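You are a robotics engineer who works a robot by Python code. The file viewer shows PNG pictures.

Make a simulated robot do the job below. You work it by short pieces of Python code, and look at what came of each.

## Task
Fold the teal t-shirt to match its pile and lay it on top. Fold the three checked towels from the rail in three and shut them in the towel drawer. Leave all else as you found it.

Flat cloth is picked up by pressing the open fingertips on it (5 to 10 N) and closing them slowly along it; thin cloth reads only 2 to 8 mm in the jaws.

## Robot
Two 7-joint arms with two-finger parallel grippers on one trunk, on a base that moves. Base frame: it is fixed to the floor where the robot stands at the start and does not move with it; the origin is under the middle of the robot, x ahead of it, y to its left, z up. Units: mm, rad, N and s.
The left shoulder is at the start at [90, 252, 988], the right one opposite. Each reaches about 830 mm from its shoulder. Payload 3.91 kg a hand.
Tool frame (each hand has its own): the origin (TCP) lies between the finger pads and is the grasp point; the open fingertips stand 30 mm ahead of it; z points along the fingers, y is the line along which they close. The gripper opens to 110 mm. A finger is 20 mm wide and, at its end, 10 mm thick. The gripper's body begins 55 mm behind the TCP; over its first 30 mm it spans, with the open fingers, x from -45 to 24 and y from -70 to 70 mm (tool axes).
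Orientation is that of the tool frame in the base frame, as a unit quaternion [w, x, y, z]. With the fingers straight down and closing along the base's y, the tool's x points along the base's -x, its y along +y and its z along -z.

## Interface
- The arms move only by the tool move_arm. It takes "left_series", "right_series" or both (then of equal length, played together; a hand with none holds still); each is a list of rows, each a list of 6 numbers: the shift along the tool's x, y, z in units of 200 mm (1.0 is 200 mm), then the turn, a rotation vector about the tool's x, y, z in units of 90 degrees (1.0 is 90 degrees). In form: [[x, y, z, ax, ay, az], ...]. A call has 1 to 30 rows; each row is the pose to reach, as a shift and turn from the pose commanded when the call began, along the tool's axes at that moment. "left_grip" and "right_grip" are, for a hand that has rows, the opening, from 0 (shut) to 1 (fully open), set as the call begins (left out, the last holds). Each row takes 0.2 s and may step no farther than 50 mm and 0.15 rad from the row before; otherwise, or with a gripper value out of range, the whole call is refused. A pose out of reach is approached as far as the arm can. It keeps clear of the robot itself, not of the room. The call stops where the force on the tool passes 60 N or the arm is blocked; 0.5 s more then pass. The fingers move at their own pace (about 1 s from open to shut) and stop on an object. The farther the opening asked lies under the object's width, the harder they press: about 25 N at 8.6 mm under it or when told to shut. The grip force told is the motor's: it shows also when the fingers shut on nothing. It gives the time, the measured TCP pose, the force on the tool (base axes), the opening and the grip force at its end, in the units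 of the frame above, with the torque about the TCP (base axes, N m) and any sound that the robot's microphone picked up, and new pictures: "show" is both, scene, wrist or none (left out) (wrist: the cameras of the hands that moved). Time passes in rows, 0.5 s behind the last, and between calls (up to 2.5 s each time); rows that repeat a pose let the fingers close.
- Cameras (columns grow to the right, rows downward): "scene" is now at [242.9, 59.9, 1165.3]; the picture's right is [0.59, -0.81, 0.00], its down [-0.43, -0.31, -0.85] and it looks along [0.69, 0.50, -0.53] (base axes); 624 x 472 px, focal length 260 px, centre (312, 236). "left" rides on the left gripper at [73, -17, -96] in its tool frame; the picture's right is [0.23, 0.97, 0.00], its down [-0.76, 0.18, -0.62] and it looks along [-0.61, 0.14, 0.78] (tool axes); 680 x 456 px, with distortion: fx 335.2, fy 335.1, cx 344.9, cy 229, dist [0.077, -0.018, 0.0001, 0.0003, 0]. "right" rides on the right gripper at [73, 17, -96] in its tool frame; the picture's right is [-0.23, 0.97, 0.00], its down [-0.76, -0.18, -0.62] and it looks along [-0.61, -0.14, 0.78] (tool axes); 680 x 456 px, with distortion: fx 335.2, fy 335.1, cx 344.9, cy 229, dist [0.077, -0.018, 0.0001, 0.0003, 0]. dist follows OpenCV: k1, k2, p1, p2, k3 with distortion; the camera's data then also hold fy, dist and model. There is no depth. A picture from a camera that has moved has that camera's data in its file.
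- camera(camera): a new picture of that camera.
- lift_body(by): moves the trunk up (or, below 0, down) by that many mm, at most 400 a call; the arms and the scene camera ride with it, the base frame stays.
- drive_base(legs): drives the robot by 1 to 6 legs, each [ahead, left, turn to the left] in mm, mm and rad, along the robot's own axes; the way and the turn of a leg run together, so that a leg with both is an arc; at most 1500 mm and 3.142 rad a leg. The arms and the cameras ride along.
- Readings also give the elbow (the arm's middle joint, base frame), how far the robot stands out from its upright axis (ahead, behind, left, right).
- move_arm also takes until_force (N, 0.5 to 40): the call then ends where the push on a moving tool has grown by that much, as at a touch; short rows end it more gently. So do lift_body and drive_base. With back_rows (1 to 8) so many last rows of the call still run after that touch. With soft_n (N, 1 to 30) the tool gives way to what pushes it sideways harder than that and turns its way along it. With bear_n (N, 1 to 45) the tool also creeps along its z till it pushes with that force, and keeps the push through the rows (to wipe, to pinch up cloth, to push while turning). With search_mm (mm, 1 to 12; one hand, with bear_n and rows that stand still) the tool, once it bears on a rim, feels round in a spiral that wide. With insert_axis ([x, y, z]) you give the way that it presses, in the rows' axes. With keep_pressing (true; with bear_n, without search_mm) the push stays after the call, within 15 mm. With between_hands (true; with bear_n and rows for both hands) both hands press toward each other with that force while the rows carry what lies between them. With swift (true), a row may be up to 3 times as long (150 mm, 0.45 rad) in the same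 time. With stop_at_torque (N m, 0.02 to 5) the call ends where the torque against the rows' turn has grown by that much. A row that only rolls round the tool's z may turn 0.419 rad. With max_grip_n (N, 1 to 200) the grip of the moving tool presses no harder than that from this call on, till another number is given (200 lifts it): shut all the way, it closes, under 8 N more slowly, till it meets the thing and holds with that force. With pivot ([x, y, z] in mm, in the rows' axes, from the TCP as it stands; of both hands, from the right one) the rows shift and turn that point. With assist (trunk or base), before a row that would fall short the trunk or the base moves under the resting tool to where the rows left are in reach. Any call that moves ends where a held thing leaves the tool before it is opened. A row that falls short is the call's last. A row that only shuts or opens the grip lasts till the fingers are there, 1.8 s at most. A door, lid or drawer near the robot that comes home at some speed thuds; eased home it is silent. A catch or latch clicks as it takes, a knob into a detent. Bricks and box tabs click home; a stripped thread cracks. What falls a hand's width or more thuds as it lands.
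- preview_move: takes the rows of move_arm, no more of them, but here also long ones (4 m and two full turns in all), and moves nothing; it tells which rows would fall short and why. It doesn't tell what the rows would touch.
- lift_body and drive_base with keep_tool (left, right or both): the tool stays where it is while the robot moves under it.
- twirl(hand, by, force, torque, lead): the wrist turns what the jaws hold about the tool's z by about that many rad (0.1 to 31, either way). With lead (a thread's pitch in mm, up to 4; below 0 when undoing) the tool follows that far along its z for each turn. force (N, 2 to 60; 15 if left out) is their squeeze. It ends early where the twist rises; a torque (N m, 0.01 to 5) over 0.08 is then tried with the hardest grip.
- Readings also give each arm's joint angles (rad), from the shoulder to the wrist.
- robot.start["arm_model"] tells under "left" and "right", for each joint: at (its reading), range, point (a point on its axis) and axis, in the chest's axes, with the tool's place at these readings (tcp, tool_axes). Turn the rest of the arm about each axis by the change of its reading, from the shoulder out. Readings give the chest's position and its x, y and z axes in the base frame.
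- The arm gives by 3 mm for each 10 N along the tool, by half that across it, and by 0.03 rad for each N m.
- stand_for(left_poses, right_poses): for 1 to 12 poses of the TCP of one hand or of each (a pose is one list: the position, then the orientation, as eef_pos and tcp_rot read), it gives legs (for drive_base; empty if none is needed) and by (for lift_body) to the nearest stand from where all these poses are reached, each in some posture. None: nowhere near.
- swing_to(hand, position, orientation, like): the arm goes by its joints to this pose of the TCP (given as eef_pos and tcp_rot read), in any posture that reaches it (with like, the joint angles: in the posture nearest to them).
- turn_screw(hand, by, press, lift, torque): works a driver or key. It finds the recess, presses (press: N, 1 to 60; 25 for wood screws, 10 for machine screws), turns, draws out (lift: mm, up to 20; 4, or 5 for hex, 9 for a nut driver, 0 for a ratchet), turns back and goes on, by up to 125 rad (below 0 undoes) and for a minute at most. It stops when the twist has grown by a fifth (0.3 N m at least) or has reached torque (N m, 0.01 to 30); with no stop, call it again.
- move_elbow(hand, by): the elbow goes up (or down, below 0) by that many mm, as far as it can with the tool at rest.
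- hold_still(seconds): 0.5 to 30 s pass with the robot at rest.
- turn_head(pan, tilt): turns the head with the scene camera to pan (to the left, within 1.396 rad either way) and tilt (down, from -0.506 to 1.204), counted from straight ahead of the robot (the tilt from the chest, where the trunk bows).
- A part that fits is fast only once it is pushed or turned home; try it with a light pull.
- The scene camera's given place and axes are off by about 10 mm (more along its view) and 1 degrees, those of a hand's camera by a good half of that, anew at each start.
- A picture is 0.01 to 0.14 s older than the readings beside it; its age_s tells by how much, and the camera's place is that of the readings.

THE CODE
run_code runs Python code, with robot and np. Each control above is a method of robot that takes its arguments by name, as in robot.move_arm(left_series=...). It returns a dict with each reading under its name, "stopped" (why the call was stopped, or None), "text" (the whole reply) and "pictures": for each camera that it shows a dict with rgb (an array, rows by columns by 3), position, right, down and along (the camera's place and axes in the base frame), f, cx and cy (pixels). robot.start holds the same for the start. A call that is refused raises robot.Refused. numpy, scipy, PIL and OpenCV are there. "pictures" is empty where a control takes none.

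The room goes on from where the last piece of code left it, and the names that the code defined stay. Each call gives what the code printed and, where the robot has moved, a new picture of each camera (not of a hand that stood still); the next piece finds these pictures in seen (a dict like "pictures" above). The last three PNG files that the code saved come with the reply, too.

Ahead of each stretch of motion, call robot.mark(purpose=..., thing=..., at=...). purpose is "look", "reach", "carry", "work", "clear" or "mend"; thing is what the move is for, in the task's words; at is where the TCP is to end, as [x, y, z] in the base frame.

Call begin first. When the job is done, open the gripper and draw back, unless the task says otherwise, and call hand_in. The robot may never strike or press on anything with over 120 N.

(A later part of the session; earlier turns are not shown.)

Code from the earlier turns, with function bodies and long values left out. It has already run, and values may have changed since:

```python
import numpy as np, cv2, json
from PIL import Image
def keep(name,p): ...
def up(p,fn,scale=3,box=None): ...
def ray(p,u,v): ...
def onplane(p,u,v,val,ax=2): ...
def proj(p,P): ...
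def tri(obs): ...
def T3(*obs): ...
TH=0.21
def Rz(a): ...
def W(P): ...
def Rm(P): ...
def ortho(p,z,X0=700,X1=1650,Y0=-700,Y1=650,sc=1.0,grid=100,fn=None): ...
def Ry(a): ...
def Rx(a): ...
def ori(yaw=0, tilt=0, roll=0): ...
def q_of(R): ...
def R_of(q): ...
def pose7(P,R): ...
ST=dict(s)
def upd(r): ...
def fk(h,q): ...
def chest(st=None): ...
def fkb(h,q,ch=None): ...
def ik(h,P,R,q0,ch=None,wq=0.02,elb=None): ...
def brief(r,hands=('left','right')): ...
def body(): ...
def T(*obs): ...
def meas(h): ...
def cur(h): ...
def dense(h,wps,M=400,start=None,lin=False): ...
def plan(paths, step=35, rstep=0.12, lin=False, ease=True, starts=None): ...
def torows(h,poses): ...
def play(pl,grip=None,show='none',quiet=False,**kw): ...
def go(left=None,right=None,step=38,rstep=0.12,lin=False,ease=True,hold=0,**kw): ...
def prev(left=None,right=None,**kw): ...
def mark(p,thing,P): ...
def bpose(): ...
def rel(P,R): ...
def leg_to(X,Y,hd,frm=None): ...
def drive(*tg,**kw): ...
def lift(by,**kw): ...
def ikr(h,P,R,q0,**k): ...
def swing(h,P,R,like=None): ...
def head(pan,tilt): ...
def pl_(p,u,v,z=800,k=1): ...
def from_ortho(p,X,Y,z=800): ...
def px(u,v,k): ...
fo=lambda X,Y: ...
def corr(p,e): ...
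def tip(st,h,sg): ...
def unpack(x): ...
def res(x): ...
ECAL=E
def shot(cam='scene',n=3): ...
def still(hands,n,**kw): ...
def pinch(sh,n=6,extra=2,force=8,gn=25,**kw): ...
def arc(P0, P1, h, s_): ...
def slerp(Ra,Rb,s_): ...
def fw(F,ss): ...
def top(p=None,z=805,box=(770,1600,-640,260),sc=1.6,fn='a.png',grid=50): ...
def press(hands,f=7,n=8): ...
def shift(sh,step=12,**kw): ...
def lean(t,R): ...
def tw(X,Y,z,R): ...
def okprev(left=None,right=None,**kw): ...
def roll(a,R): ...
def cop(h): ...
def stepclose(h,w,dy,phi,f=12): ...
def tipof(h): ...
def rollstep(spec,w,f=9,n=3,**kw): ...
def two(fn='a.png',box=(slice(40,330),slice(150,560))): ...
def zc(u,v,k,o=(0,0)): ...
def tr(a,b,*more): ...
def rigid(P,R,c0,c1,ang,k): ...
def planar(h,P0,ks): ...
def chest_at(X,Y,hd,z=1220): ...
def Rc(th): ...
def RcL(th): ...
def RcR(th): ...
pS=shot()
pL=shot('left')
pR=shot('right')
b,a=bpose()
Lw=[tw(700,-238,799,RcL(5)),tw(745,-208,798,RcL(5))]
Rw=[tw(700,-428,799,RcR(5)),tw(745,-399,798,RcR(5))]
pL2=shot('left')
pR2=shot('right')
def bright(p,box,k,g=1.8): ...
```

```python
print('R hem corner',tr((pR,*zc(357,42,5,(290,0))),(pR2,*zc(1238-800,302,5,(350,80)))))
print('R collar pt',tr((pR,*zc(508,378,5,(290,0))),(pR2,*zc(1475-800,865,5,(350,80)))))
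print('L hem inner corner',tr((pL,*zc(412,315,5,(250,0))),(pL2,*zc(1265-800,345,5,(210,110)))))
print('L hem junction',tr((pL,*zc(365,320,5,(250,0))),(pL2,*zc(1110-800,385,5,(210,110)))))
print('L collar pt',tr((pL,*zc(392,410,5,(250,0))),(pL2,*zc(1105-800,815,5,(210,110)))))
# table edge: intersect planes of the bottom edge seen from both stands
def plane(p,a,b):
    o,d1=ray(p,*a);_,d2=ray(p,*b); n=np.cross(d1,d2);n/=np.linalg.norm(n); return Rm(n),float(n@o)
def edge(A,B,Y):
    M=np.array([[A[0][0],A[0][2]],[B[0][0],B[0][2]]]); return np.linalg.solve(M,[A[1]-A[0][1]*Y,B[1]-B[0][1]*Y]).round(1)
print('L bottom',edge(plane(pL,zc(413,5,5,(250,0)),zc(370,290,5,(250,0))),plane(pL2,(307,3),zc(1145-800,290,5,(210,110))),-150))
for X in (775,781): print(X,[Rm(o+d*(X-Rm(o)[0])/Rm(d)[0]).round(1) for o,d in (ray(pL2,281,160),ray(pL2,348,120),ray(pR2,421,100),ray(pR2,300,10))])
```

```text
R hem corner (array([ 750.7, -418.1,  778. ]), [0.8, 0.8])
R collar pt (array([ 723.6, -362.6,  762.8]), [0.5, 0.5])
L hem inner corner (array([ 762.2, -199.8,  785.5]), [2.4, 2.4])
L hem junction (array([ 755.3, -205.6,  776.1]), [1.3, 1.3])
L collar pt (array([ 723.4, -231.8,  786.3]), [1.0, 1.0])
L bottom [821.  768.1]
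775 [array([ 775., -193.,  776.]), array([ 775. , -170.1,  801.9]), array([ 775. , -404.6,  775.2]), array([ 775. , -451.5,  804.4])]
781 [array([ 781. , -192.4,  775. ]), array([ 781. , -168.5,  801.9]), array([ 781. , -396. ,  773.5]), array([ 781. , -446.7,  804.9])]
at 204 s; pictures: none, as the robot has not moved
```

```python
r=go(left=[tw(769,-207,803,RcL(0))],right=[tw(769,-386,803,RcR(0))],step=8,quiet=True)
mark('work','teal t-shirt',[744,-224,812])
r=go(left=[tw(769,-207,811,RcL(0))],right=[tw(769,-386,811,RcR(0))],step=4,grip=44,hold=1)
two(box=(slice(0,290),slice(150,560)))
```

```text
t 205.6 stopped: None
  left room [ 743.7 -225.2  811.5] F [-0.3 -0.  -0.4] w 44.2 g 0.1 q [ 0.54  0.02 -0.7   1.22 -1.61 -0.73  0.28] elb [ 292. -308.  895.]
  right room [ 744.  -403.   811.5] F [1.2 1.3 1.4] w 44.2 g 0.1 q [ 0.26  0.13 -0.68  1.55 -1.68 -0.63  0.23] elb [ 484. -793.  881.]
  ! left joints allow a turn about the tool's z of: [3.316, -2.618]
  ! right joints allow a turn about the tool's z of: [2.793, -2.443]
at 206 s; pictures: scene, right, left, a.png
```

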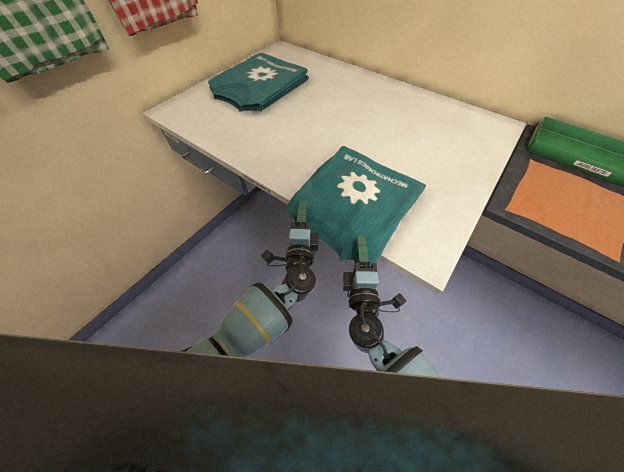

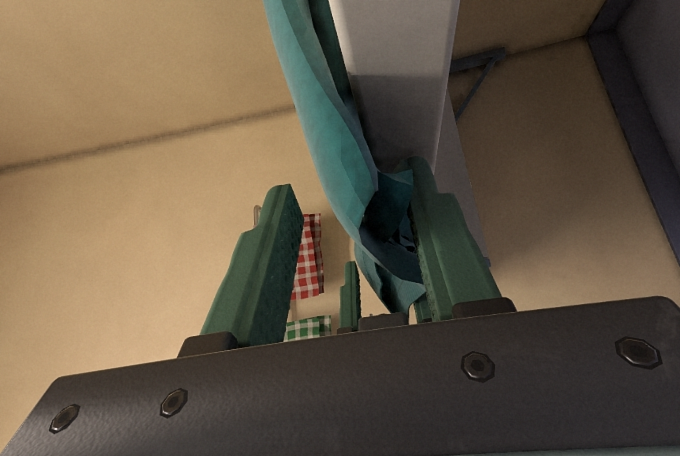

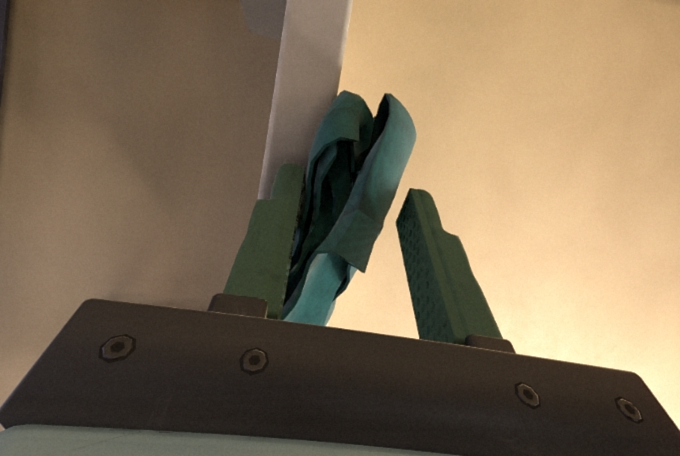

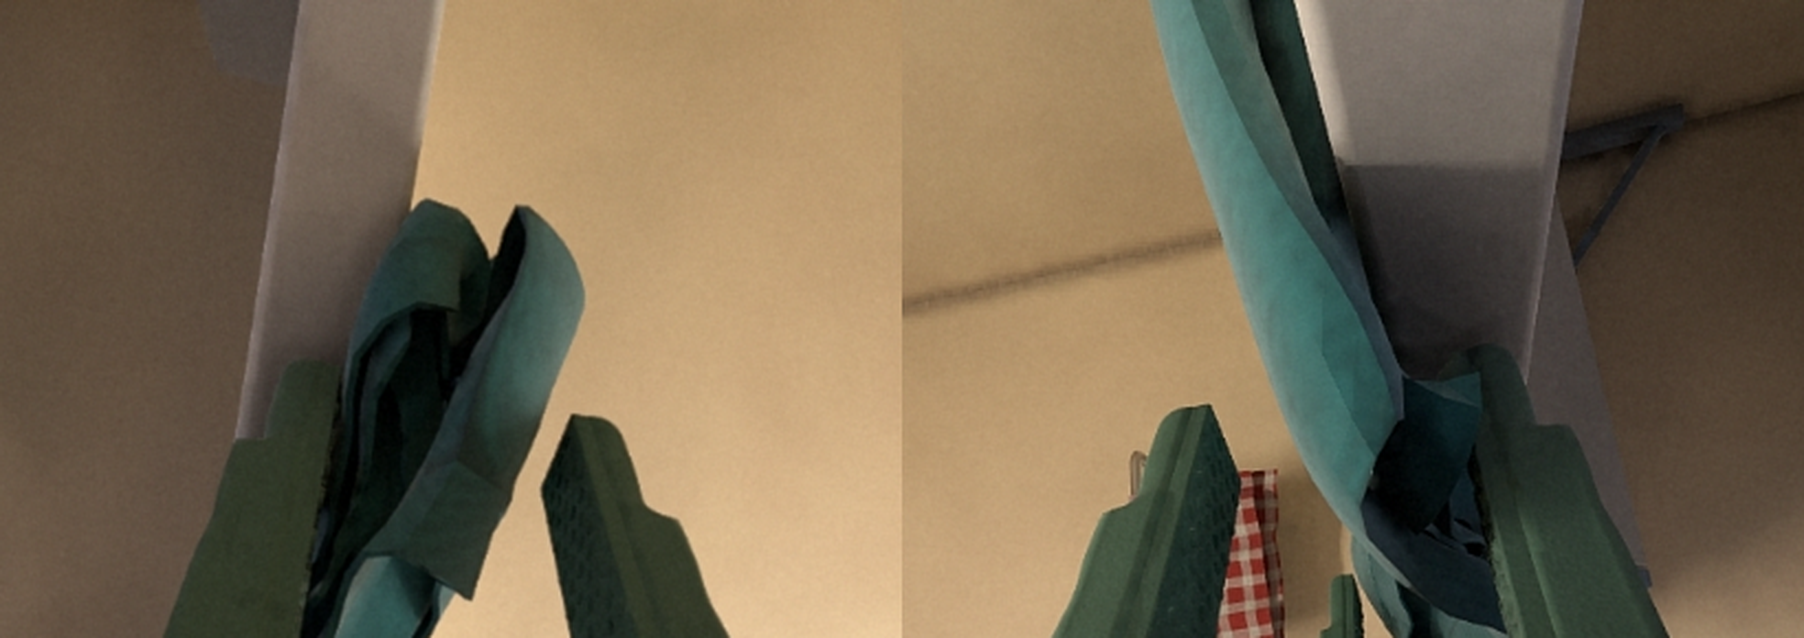

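```python
r=go(left=[tw(770,-206,814,RcL(0))],right=[tw(769.5,-386,814,RcR(0))],step=4,grip=0,hold=4)
two(box=(slice(0,290),slice(150,560)))
PL=(cur('left')[0]);PR=cur('right')[0]
Lw=[tw(775,-206,870,RcL(5)),tw(815,-206,990,RcL(20)),tw(900,-206,1095,RcL(32))]
Rw=[tw(775,-386,870,RcR(5)),tw(815,-386,990,RcR(20)),tw(900,-386,1095,RcR(32))]
prev(left=Lw,right=Rw)
```

```text
t 207.1 stopped: None
  left room [ 744.8 -224.4  814.3] F [-0.3 -0.  -0.2] w 8.6 g 25.1 q [ 0.54  0.02 -0.7   1.22 -1.61 -0.73  0.27] elb [ 292. -308.  895.]
  right room [ 744.  -403.   813.9] F [0.9 0.7 1.5] w 8.4 g 24.9 q [ 0.26  0.13 -0.68  1.56 -1.68 -0.63  0.22] elb [ 484. -794.  881.]
  ! left joints allow a turn about the tool's z of: [3.316, -2.618]
  ! right joints allow a turn about the tool's z of: [2.793, -2.618]
11 rows: every row is in reach
at 208 s; pictures: scene, right, left, a.png
```

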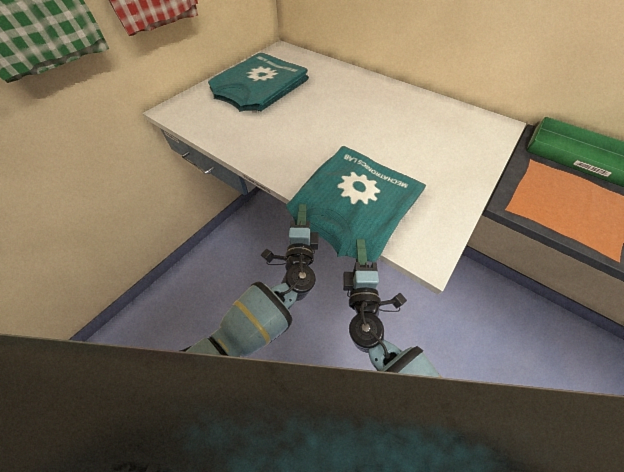

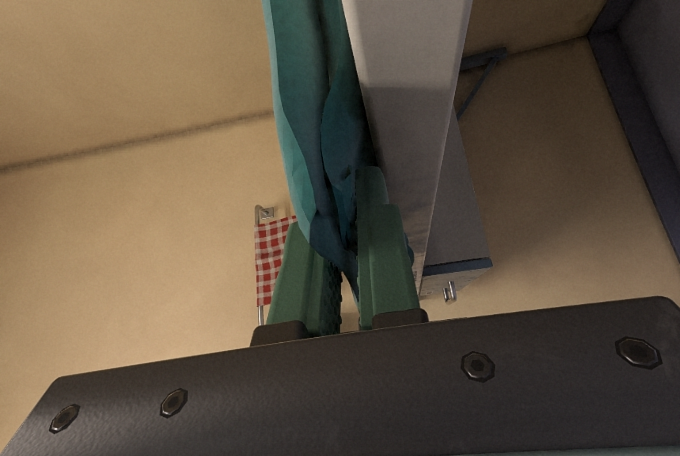

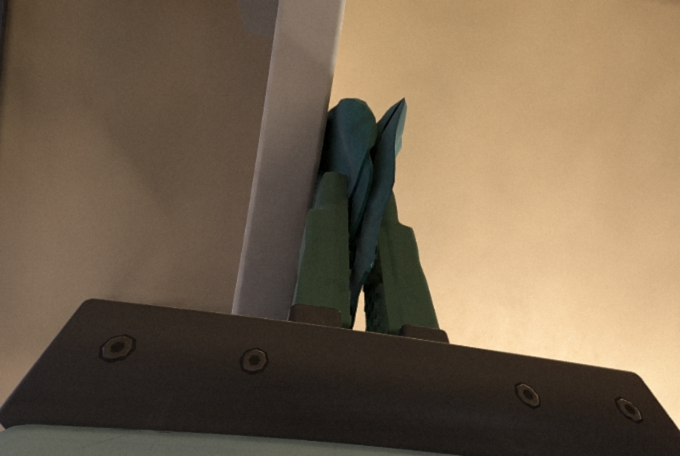

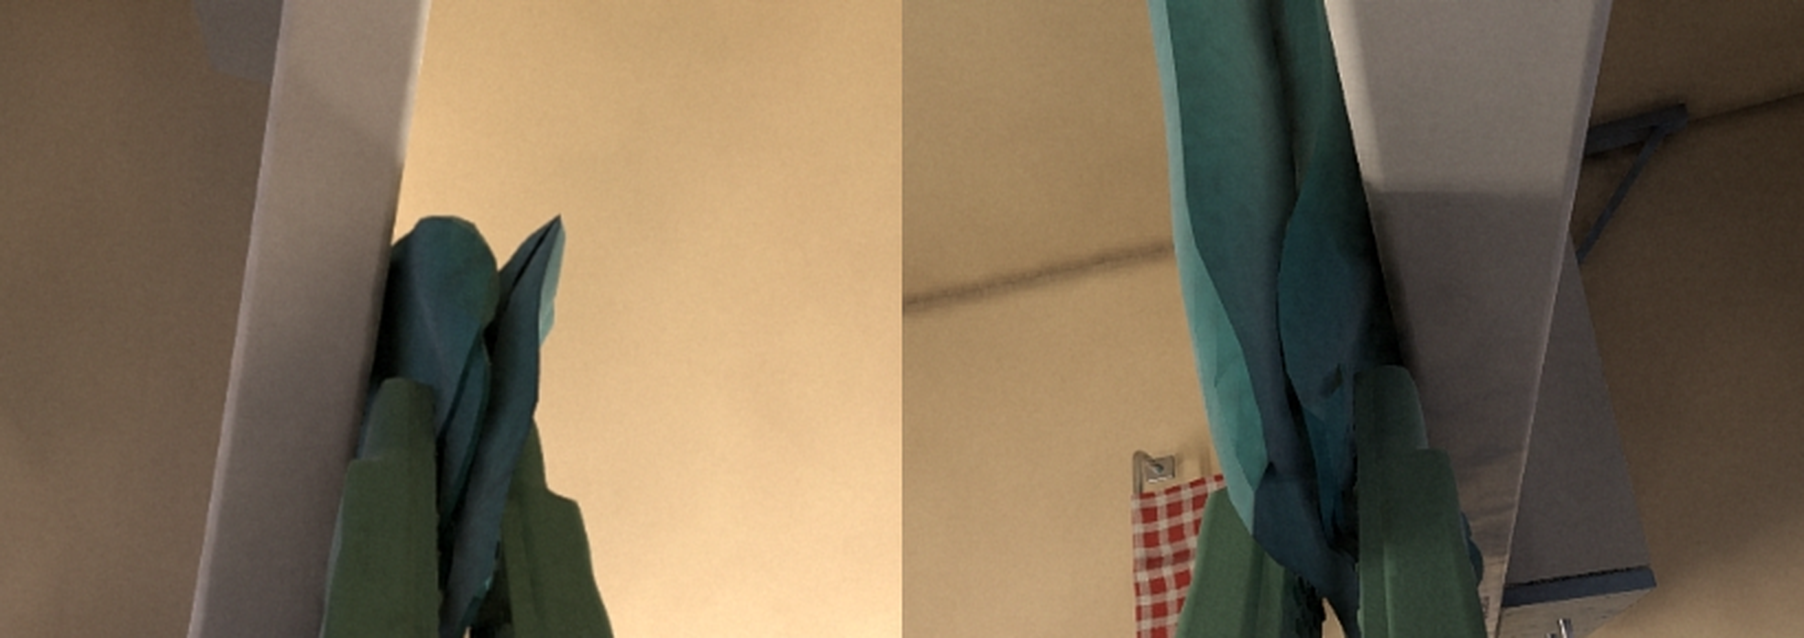

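```python
mark('carry','teal t-shirt',[1050,432,865])
Lw=[tw(775,-206,870,RcL(5)),tw(820,-206,990,RcL(22)),tw(905,-206,1105,RcL(38))]
Rw=[tw(775,-386,870,RcR(5)),tw(820,-386,990,RcR(22)),tw(905,-386,1105,RcR(38))]
okprev(left=Lw,right=Rw)
r=go(left=Lw,right=Rw,step=24)
r=lift(40)
up(shot(),'a.png',2.5)
```

```text
t 212.2 stopped: None
  left room [ 886.2 -224.8 1120.6] F [-0.4 -0.4 -0.5] w 8.4 g 24.8 q [ 1.34 -0.24 -0.6   1.19 -0.32 -1.44 -1.22] elb [ 496. -281. 1073.]
  right room [ 885.8 -403.4 1120.1] F [ 0.6  0.4 -0.2] w 7.9 g 24.5 q [ 0.97  0.09 -0.28  1.99  0.12 -1.56 -0.94] elb [ 669. -676.  971.]
  ! left joints allow a turn about the tool's z of: [2.793, -0.524]
  ! right joints allow a turn about the tool's z of: [1.047, -3.84]
t 213.4 stopped: None
  left room [ 885.8 -224.  1158. ] F [ 0.5 -0.4 -0.4] w 8.4 g 24.5 q [ 1.28 -0.23 -0.64  1.02 -0.26 -1.34 -1.16] elb [ 479. -288. 1140.]
  right room [ 885.8 -403.1 1158.1] F [ 0.7 -0.1  0.2] w 7.9 g 25.2 q [ 0.95  0.3  -0.49  1.87  0.27 -1.44 -0.71] elb [ 695. -734. 1050.]
base room [ 298. -586.    0.] 0.551 chest [ 290. -589. 1258.] pitch 8.6 out [720.0, 280.0, 320.0, 410.0] [-509.0, 5.0] [0.098, 1.0]
at 214 s; pictures: scene, right, left, a.png
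```

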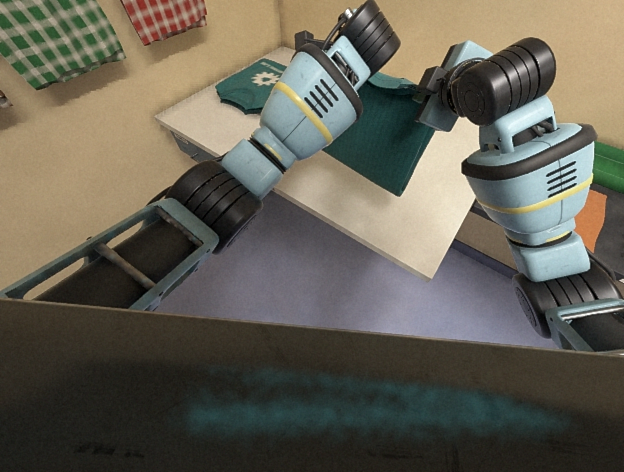

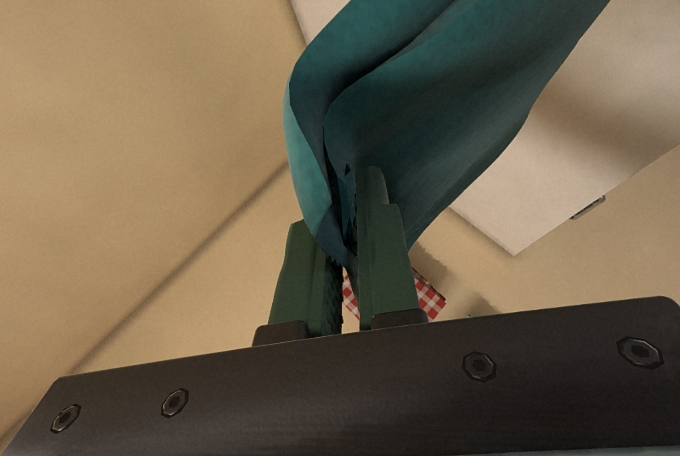

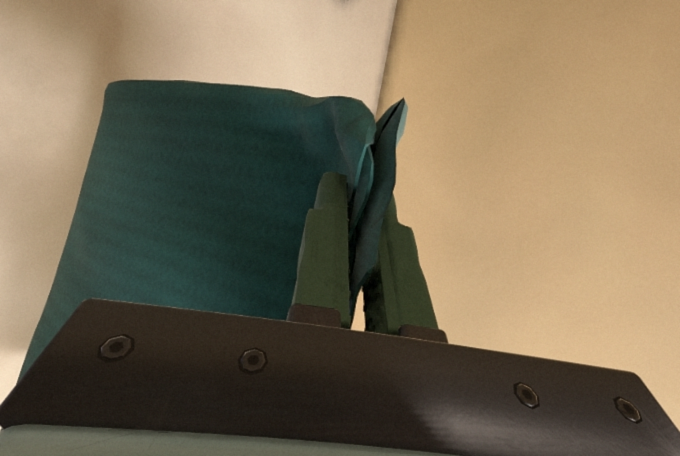

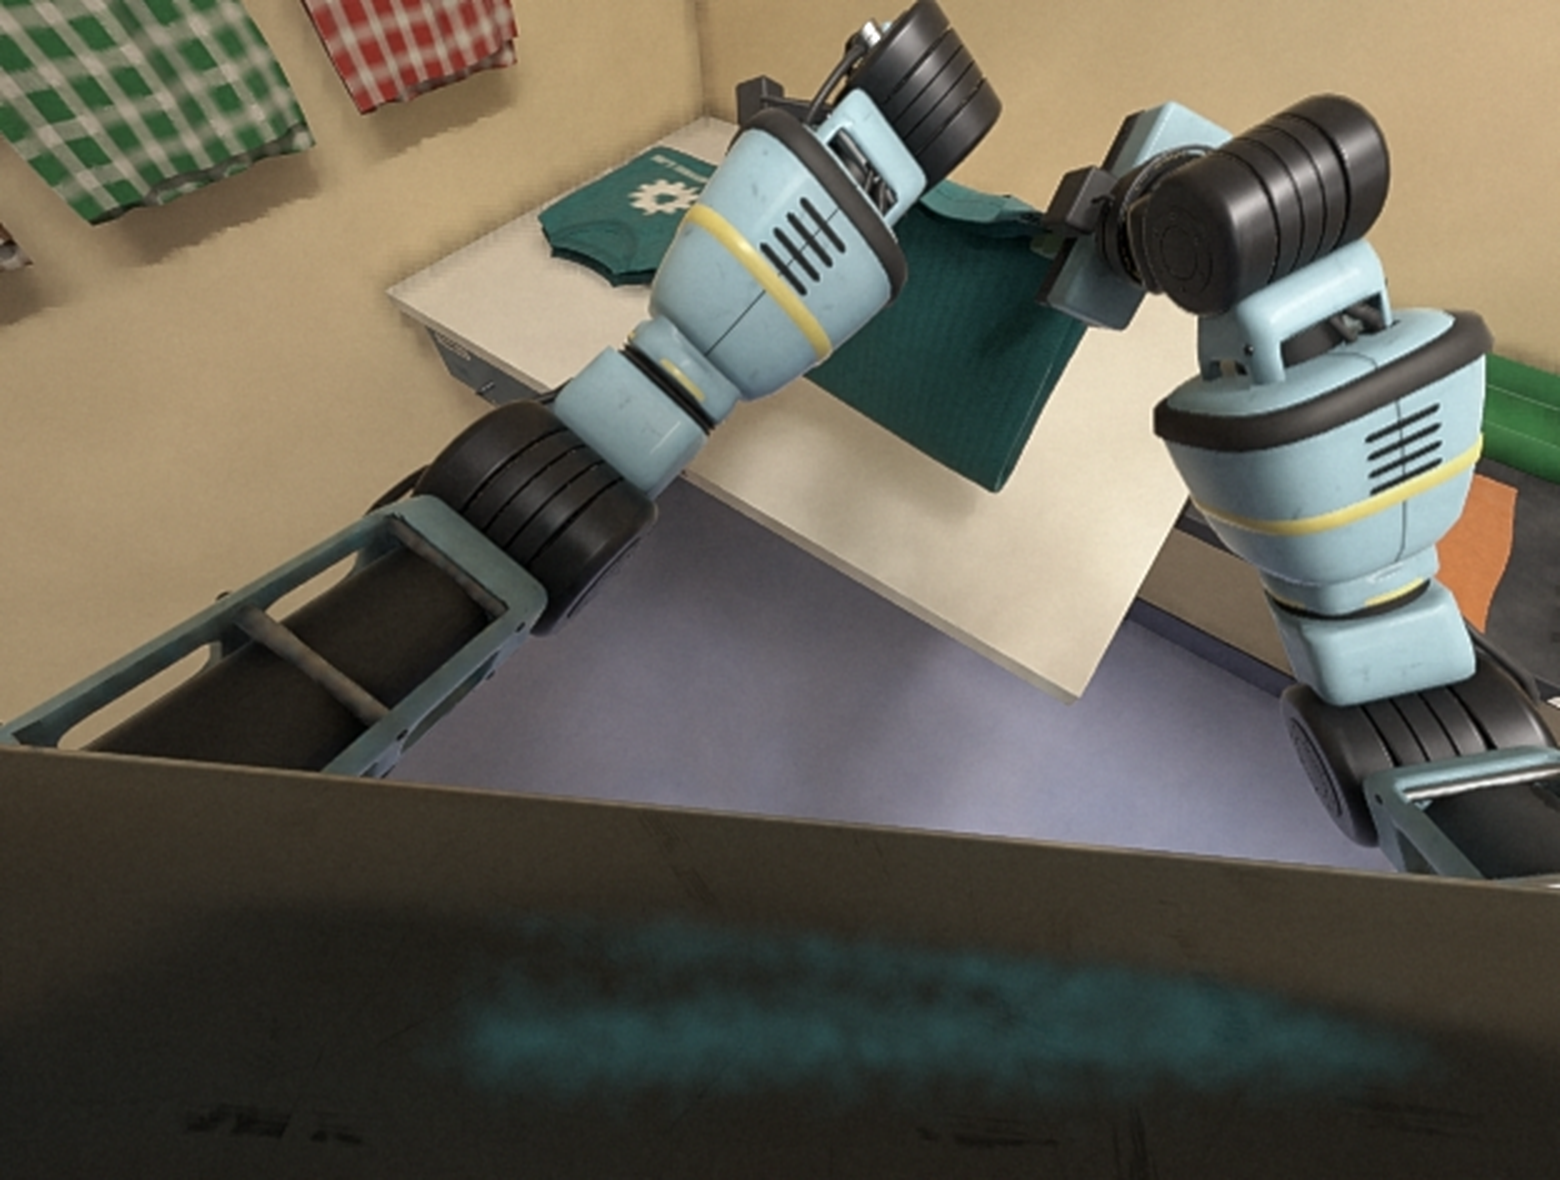

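```python
pS=shot();pL=shot('left')
for X in (905,920,935):
    o,d=ray(pS,*zc(997,492,2.5)); o=Rm(o);d=Rm(d); o2,d2=ray(pL,105,82); o2=Rm(o2);d2=Rm(d2)
    print(X,(o+d*(X-o[0])/d[0]).round(),(o2+d2*(X-o2[0])/d2[0]).round())
Ls=[tw(1360,449,1140,RcL(38)),tw(1230,449,1010,RcL(35)),tw(1088,449,858,RcL(25))]
Rs=[tw(1360,269,1140,RcR(38)),tw(1230,269,1010,RcR(35)),tw(1088,269,858,RcR(25))]
r=robot.stand_for(left_poses=[pose7(*w) for w in Ls],right_poses=[pose7(*w) for w in Rs]); print(r['text'])
b,a=bpose()
for l in r['legs'] or []:
    th=l[2]; k=1 if abs(th)<1e-6 else np.sin(th/2)/(th/2); b=b+Rz(a+th/2)[:2,:2]@np.array(l[:2])*k; a+=th
print(b,np.degrees(a))
def chest_at(X,Y,hd,z=1220):
    x=np.interp(z,[1000,1066,1220,1258],[74,61,18,-9]); pt=np.radians(np.interp(z,[1000,1066,1220,1258],[36.4,32.6,17.4,8.6]))
    return W(np.array([X,Y,z])+Rz(np.radians(hd))@[x,0,0]), Rz(TH+np.radians(hd))@Ry(pt)
for h,ws in(('left',Ls),('right',Rs)):
    q=np.array(ST[h+'_joint angles'])
    for w in ws:
        q,e,er,pts=ikr(h,*w,q,ch=chest_at(720,20,31.5,1258)); print(h,q.round(2),round(e),pts[3].round(),pts[5].round())
```

```text
905 [ 905. -422.  877.] [ 905. -166.  943.]
920 [ 920. -419.  862.] [ 920. -159.  909.]
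935 [ 935. -416.  846.] [ 935. -152.  875.]
legs: [[750.0, 450.0, 0.0], [0.0, 0.0, -0.262]]
by: -100.0
[701.49666571 190.04159488] 16.558480279280793
left [ 1.43 -0.25 -0.59  0.65 -0.21 -1.1  -1.16] 0 [ 916.  318. 1189.] [1218.  323. 1251.]
left [ 0.84  0.06 -0.67  1.49 -0.32 -1.25 -1.1 ] 0 [ 793.  363. 1013.] [1082.  323. 1113.]
left [ 0.32  0.32 -0.67  1.71 -0.69 -0.88 -0.67] 0 [618. 353. 941.] [925. 323. 934.]
right [ 1.05  0.2  -0.53  1.61  0.24 -1.32 -0.73] 0 [1122.  -90. 1072.] [1218.  143. 1251.]
right [ 0.66  0.19 -0.73  1.89 -0.14 -1.26 -0.52] 0 [1037. -131.  977.] [1082.  143. 1113.]
right [ 0.36  0.15 -1.09  1.71 -0.85 -1.08 -0.06] 0 [ 944. -165.  932.] [925. 143. 934.]
at 215 s; pictures: scene
```

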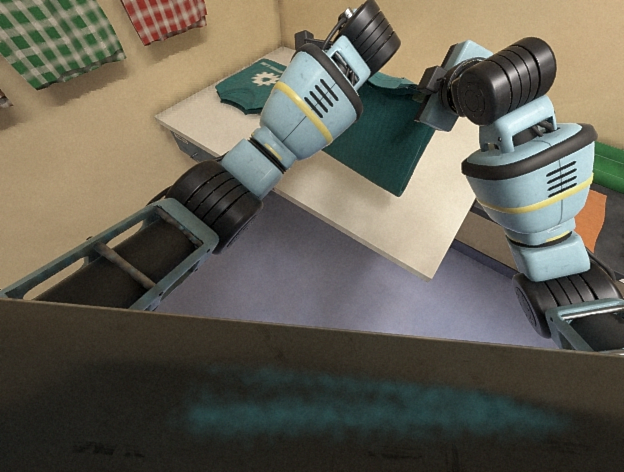

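```python
print(bpose())
p=shot('scene',2)
up(p,'a.png',2)
```

```text
(array([ 298.0883806 , -586.01365799]), 0.551)
at 215 s; pictures: a.png
```

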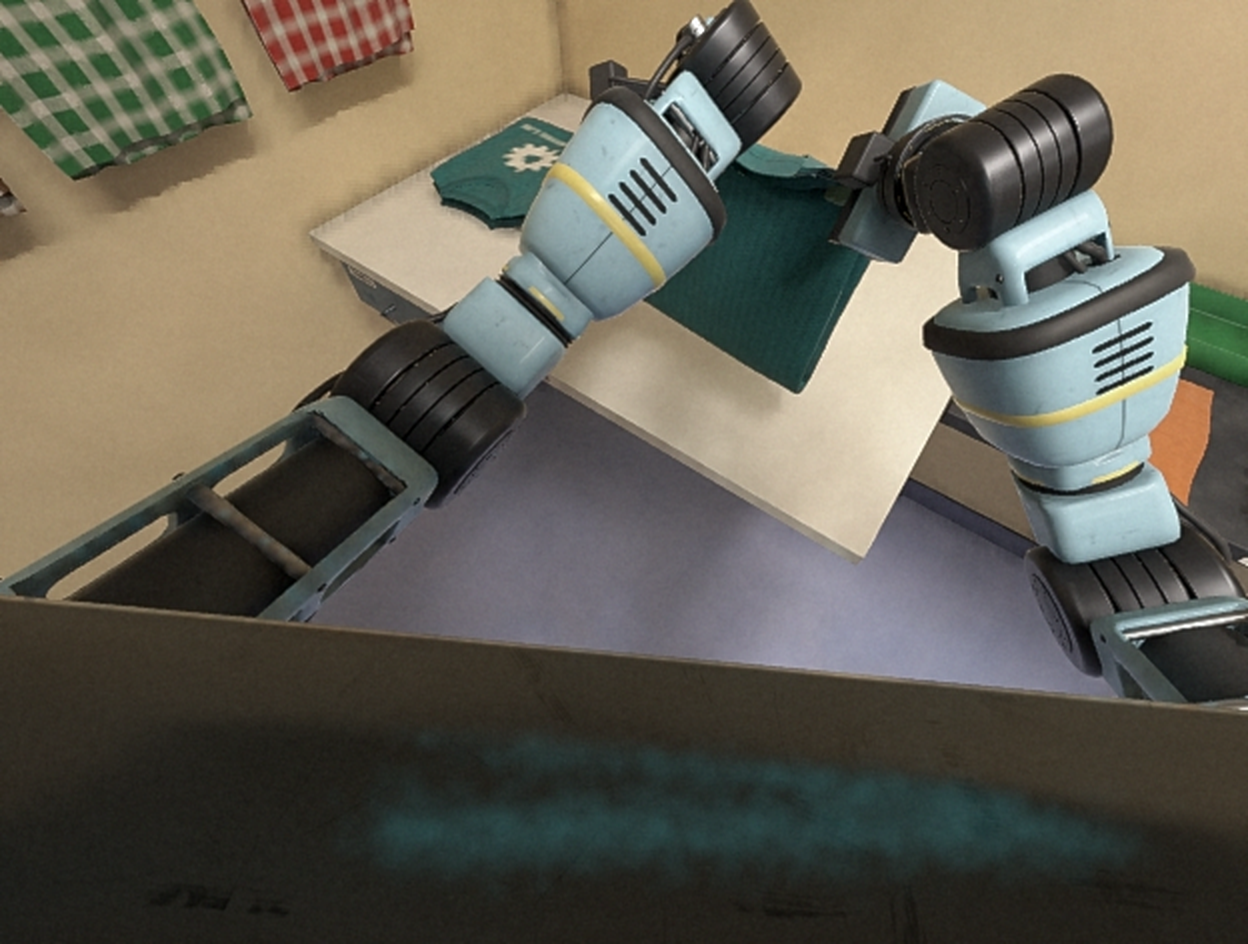

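```python
print({k:ST[k] for k in ST.keys() if k not in ('pictures','text')})
for h in ('left','right'):
    P,R=meas(h); print(h,P.round(),tipof(h).round(), (P+R@np.array([73,0,-96])).round())
```

```text
{'stopped': None, 'time_s': 213.4, 'left_eef_pos': [913.0, -34.4, 1158.0], 'left_tcp_rot': [0.053, 0.437, 0.75, 0.494], 'left_contact_force': [0.6, -0.3, -0.4], 'left_wrist_torque': [-0.07, 0.02, 0.04], 'left_width': 8.4, 'left_grip_force': 24.5, 'left_joint angles': [1.278, -0.234, -0.641, 1.016, -0.255, -1.337, -1.159], 'left_elbow': [529.0, -182.0, 1139.8], 'right_eef_pos': [950.4, -209.6, 1158.1], 'right_tcp_rot': [-0.496, 0.749, -0.436, 0.053], 'right_contact_force': [0.7, 0.0, 0.2], 'right_wrist_torque': [-0.04, 0.07, 0.1], 'right_width': 7.9, 'right_grip_force': 25.2, 'right_joint angles': [0.951, 0.297, -0.489, 1.868, 0.272, -1.442, -0.71], 'right_elbow': [832.9, -573.1, 1050.1], 'trunk travel left (down, up)': [-509.0, 5.0], 'robot x, y, heading': [413.7, -511.0, 0.761], 'stands out': [720.0, 280.0, 320.0, 410.0], 'chest position': [406.6, -515.4, 1258.0], 'chest axes': [[0.7172, 0.6808, -0.1488], [-0.6884, 0.7253, 0.0001], [0.108, 0.1024, 0.9889]], 'head pan, tilt': [0.098, 1.0], 'arm_model': {'left': {'at': [1.98182, -0.30456, 1.38946, 2.32094, 1.64375, 1.7942, 1.14808], 'range': [[-1.15192, 2.96706], [-0.40143, 2.56563], [-2.56563, 2.56563], [0.03491, 2.51327], [-2.86234, 2.86234], [-2.00713, 2.00713], [-3.00197, 3.00197]], 'point': [[20.0, 182.0, 0.0], [20.0, 252.0, 0.0], [107.3, 222.1, 38.1], [317.0, 180.3, 135.3], [295.9, 280.5, 144.3], [201.6, 466.6, 133.3], [233.8, 466.6, 88.7]], 'axis': [[0.0, -1.0, 0.0], [-0.3995, 0.0, 0.9167], [-0.8745, 0.2999, -0.3812], [-0.4426, -0.1721, 0.8801], [0.4512, -0.8909, 0.0527], [-0.7407, -0.4067, -0.5348], [-0.5854, 0.0002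, 0.8107]], 'slides': [False, False, False, False, False, False, False], 'tcp': [312.9, 466.6, -20.7], 'tool_axes': [[-0.8107, 0.0039, -0.5854], [0.0033, 1.0, 0.0021], [0.5854, -0.0002, -0.8107]]}, 'right': {'at': [2.36038, 0.11554, -1.45718, 1.54898, -1.41302, 1.70449, -1.6907], 'range': [[-1.15192, 2.96706], [-0.40143, 2.56563], [-2.56563, 2.56563], [0.03491, 2.51327], [-2.86234, 2.86234], [-2.00713, 2.00713], [-3.00197, 3.00197]], 'point': [[20.0, -182.0, 0.0], [20.0, -252.0, 0.0], [89.8, -263.5, 70.4], [252.8, -260.8, 239.6], [275.3, -168.1, 278.0], [278.5, 37.5, 314.9], [310.8, 37.5, 270.4]], 'axis': [[0.0, -1.0, 0.0], [0.7101, 0.0, -0.7041], [0.6994, -0.1153, 0.7053], [-0.7147, -0.1127, 0.6903], [0.0153, 0.9842, 0.1765], [-0.8029, 0.1174, -0.5845], [0.5886, 0.0005, -0.8084]], 'slides': [False, False, False, False, False, False, False], 'tcp': [390.3, 37.6, 161.3], 'tool_axes': [[-0.8084, -0.0023, -0.5886], [-0.0021, 1.0, -0.0009], [0.5886, 0.0005, -0.8084]]}}, 'left hand out of reach, approached as far as the arm can': 'row 18 (row 18: joint 4 at its end (1 is at the shoulder); short by 18.0 mm and 0.017 rad)', "right joints allow a turn about the tool's z of": [1.047, -3.84], "left joints allow a turn about the tool's z of": [2.793, -0.524], 'left_mean force': [-0.41, -0.19, -0.23], 'right_mean force': [0.72, 1.01, 1.4]}
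left [ 886. -224. 1158.] [ 905. -207. 1143.] [ 791. -219. 1232.]
right [ 886. -403. 1158.] [ 905. -386. 1143.] [ 857. -518. 1181.]
at 215 s; pictures: none, as the robot has not moved
```

```python
mark('carry','teal t-shirt',(1308,382,1158))
r=drive((720,20,0.551))
print(r['stopped'])
for h in ('left','right'): print(h,tipof(h).round())
```

```text
t 222.9 stopped: stopped in leg 1: the robot was blocked (the scanner: something stands in the base's way); the commanded pose is now the measured one
  left room [1295.7  375.2 1160.4] F [-0.3 -0.4 -0.7] w 8.4 g 25.0 q [ 1.28 -0.24 -0.64  1.01 -0.26 -1.34 -1.16] elb [ 890.  306. 1142.]
  right room [1297.3  196.3 1160.4] F [0.7 0.8 0.2] w 7.9 g 24.9 q [ 0.96  0.29 -0.49  1.87  0.28 -1.45 -0.71] elb [1111. -136. 1051.]
  ! stops so far: 1
  ! stopped in leg 1: the robot was blocked (the scanner: something stands in the base's way); the commanded pose is now the measured one
base room [713.   8.   0.] 0.561 chest [ 703.    4. 1258.] pitch 8.5 out [720.0, 280.0, 320.0, 410.0] [-509.0, 6.0] [0.098, 1.0]
stopped in leg 1: the robot was blocked (the scanner: something stands in the base's way); the commanded pose is now the measured one
left [1315.  393. 1145.]
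right [1317.  214. 1145.]
at 223 s; pictures: scene, right, left
```

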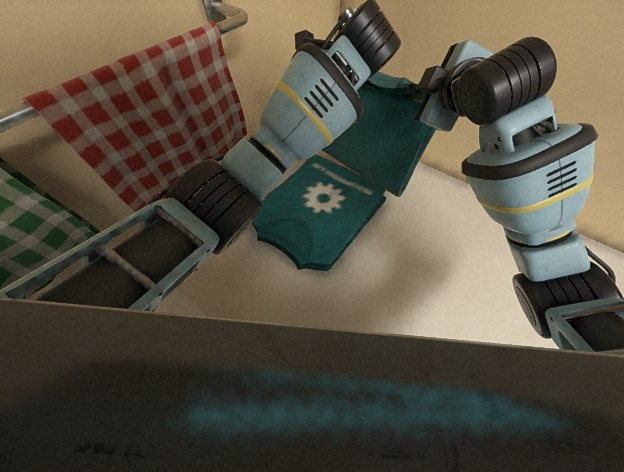

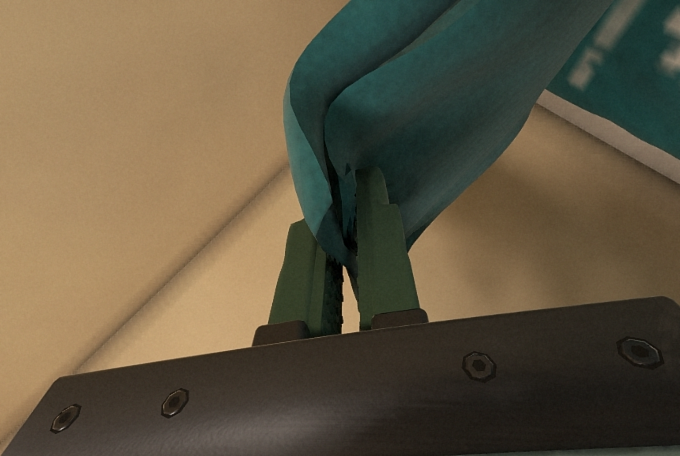

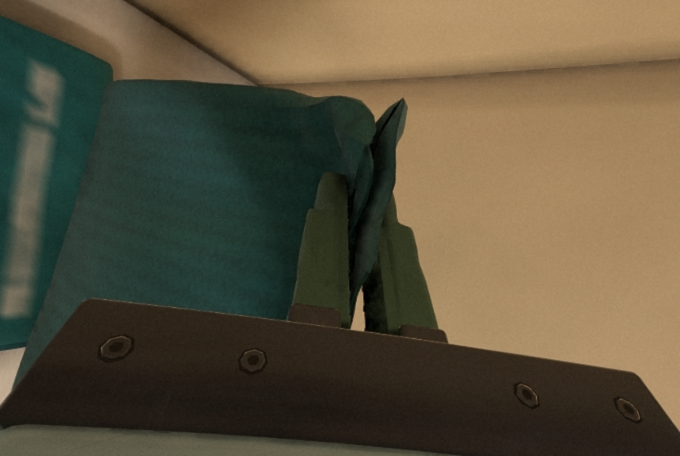

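```python
print(r['text'][:1500])
ps=shot('scene',4); pl=shot('left',3); pr=shot('right',3)
ortho(ps,832,900,1550,50,620,sc=1.8,grid=50,fn='a.png')
a=ortho(pl,832,900,1550,50,620,sc=1.4,grid=50); b=ortho(pr,832,900,1550,50,620,sc=1.4,grid=50)
Image.fromarray(np.hstack([a,b])).save('b.png')
up(ps,'c.png',4,(220,40,470,290))
```

```text
time_s: 222.9
left_eef_pos: [1189.0, 637.1, 1160.4]
left_tcp_rot: [0.051, 0.432, 0.752, 0.495]
left_contact_force: [-0.2, -0.5, -0.7]
left_wrist_torque: [-0.01, -0.04, -0.04]
left_width: 8.4
left_grip_force: 25.0
left_joint angles: [1.281, -0.236, -0.639, 1.011, -0.255, -1.335, -1.157]
left_elbow: [807.0, 485.0, 1141.9]
right_eef_pos: [1227.9, 462.4, 1160.4]
right_tcp_rot: [-0.495, 0.752, -0.433, 0.051]
right_contact_force: [0.5, 0.9, 0.2]
right_wrist_torque: [-0.08, 0.05, 0.02]
right_width: 7.9
right_grip_force: 24.9
right_joint angles: [0.955, 0.293, -0.489, 1.866, 0.276, -1.447, -0.712]
right_elbow: [1115.0, 98.9, 1051.1]
trunk travel left (down, up): [-509.0, 6.0]
robot x, y, heading: [695.8, 156.2, 0.771]
stands out: [720.0, 280.0, 320.0, 410.0]
chest position: [687.2, 150.4, 1258.2]
chest axes: [[0.7097, 0.689, -0.147], [-0.6966, 0.7175, 0.0], [0.1055, 0.1024, 0.9891]]
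head pan, tilt: [0.098, 1.0]
stops so far: 1
stopped in leg 1: the robot was blocked (the scanner: something stands in the base's way); the commanded pose is now the measured one
at 223 s; pictures: a.png, b.png, c.png
```

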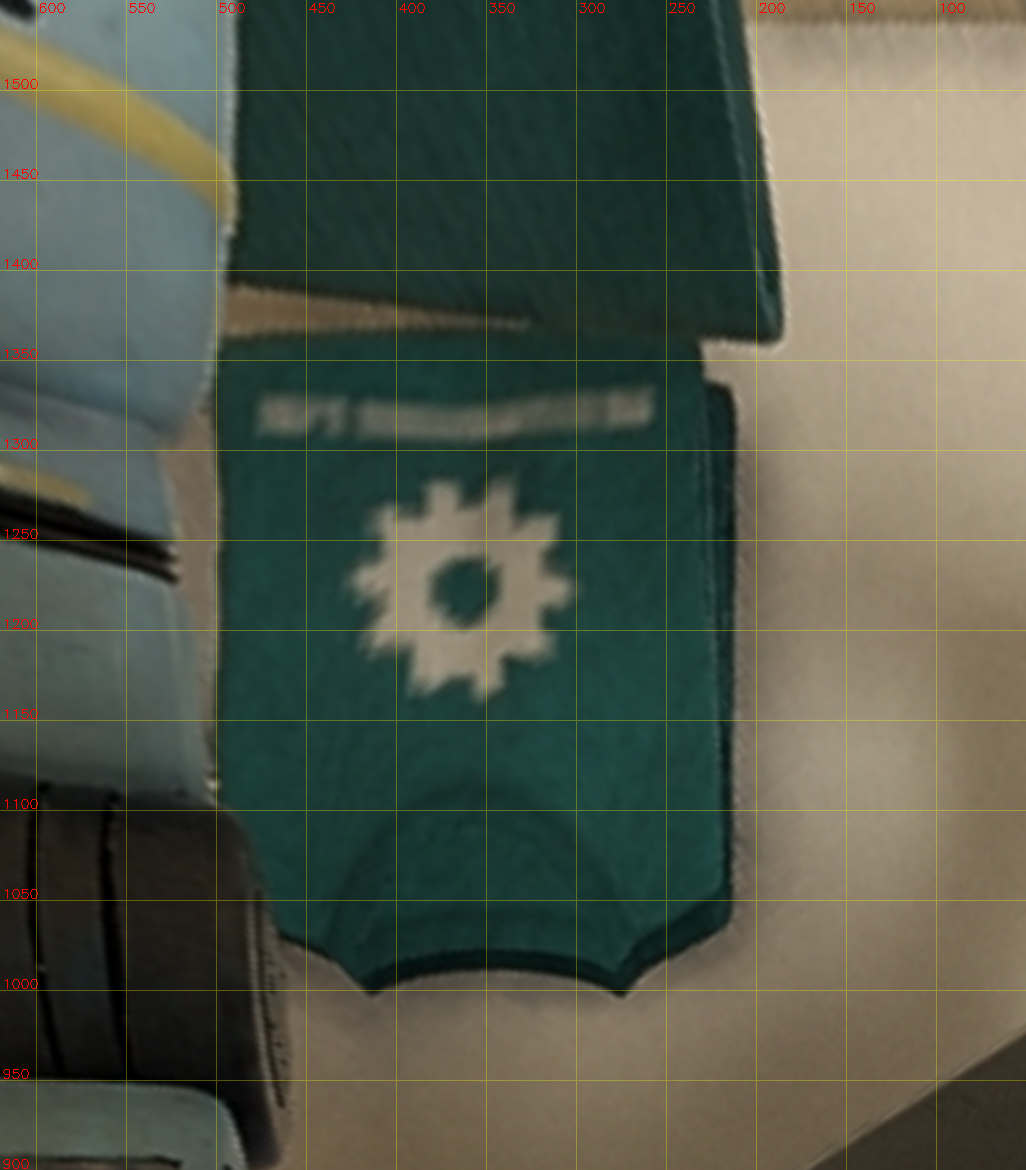

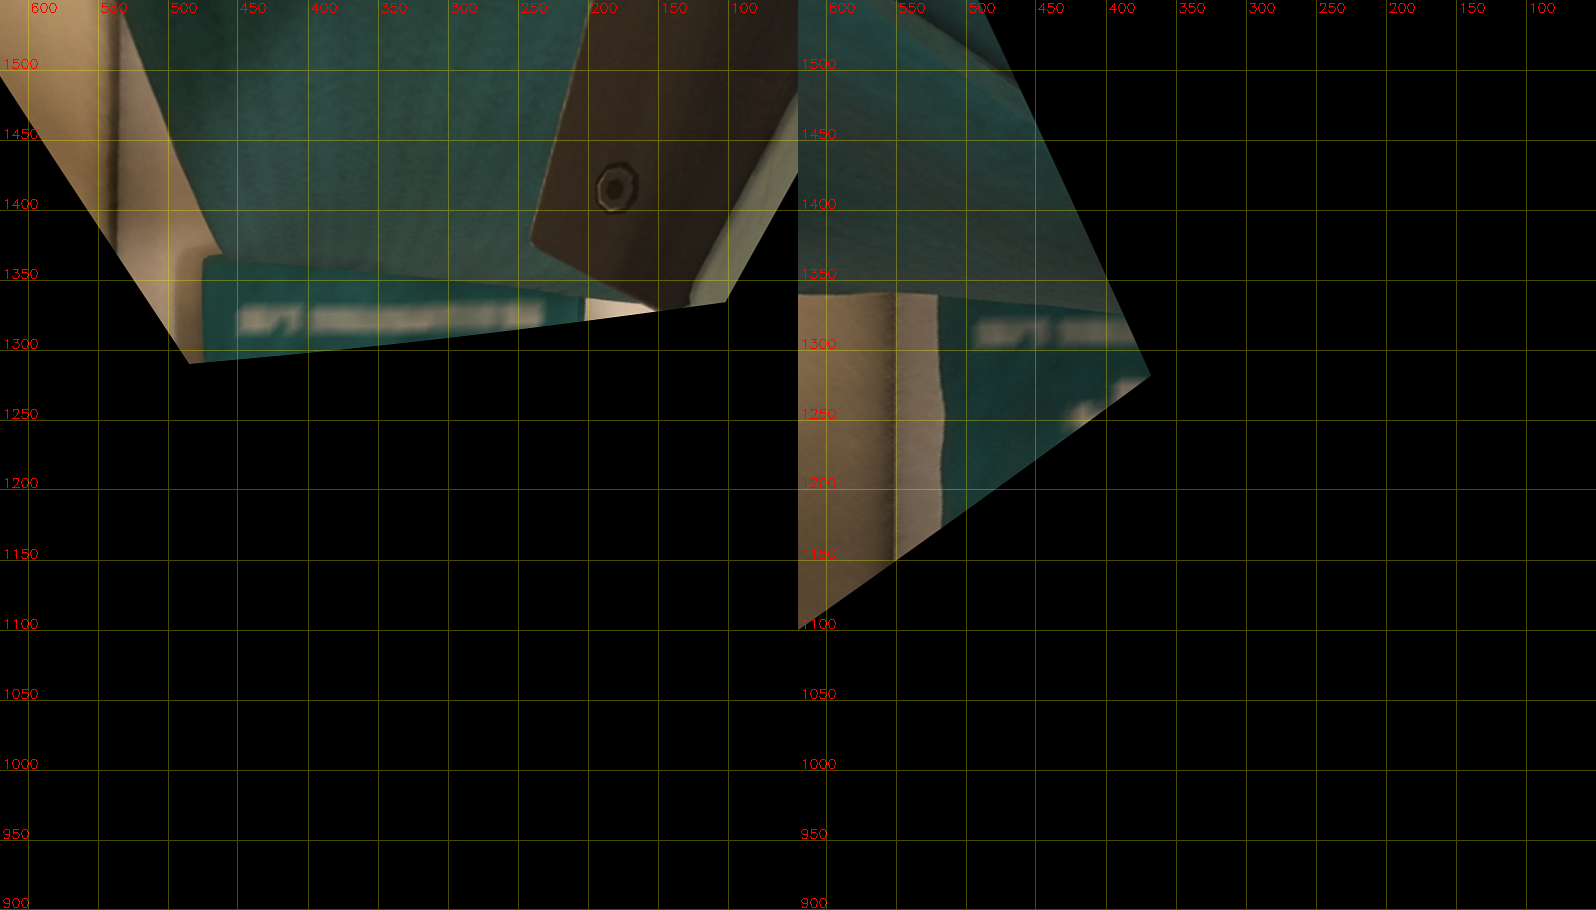

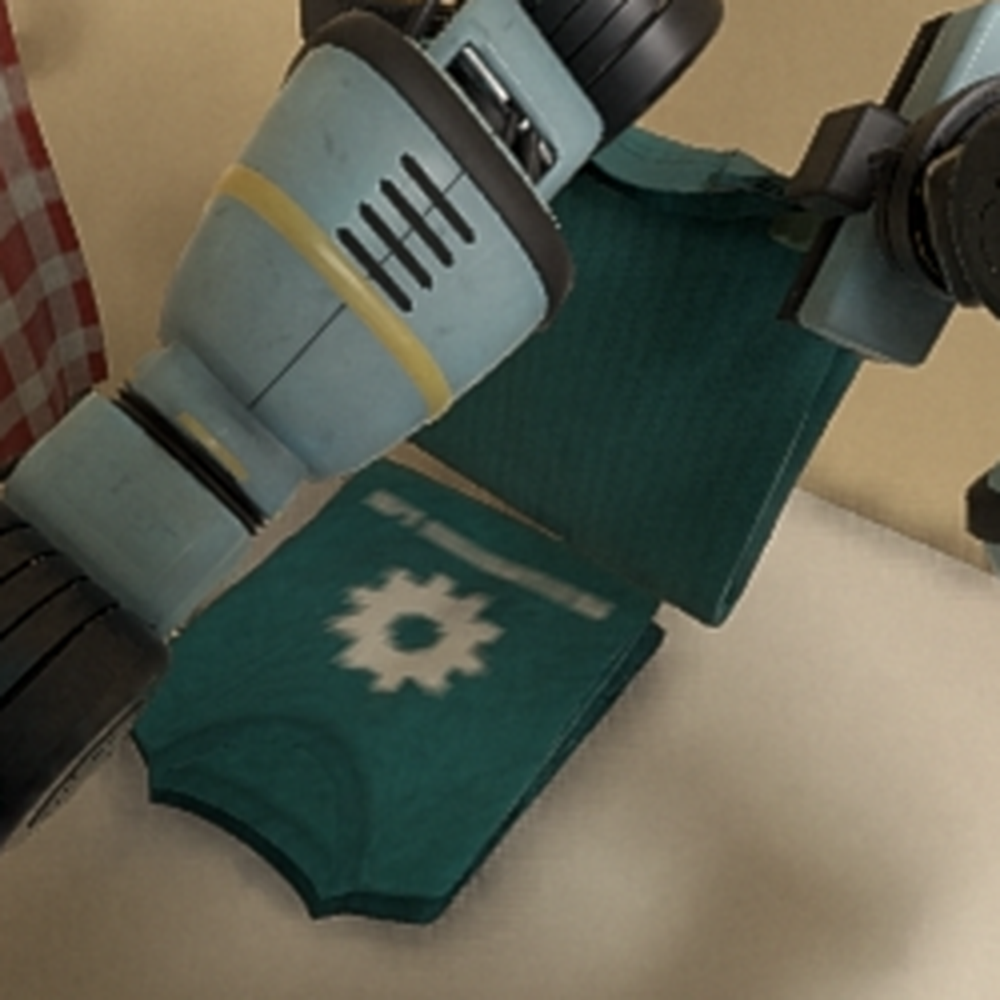

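```python
print(ECAL)
up(pl,'a.png',4,(0,0,200,400)); up(pr,'b.png',5,(480,0,680,220))
for p in (ps,pl,pr): print(Rm(p['position']).round())
```

```text
{'s': array([-2.63523440e+00, -1.21518445e+01,  2.52864684e+00,  8.74465223e-04,
        1.10822492e-03,  6.49702452e-03]), 'l': array([-6.10944562e-01,  1.10962701e+00,  3.04215094e+00, -1.06376115e-03,
        1.70363835e-03, -3.86514349e-03]), 'r': array([-2.94382825e-01,  2.04641467e+00,  5.81141725e+00, -2.87361773e-03,
       -1.14803866e-02, -1.15466498e-03])}
[ 797.   76. 1417.]
[1194.  377. 1219.]
[1260.   88. 1172.]
at 223 s; pictures: a.png, b.png
```

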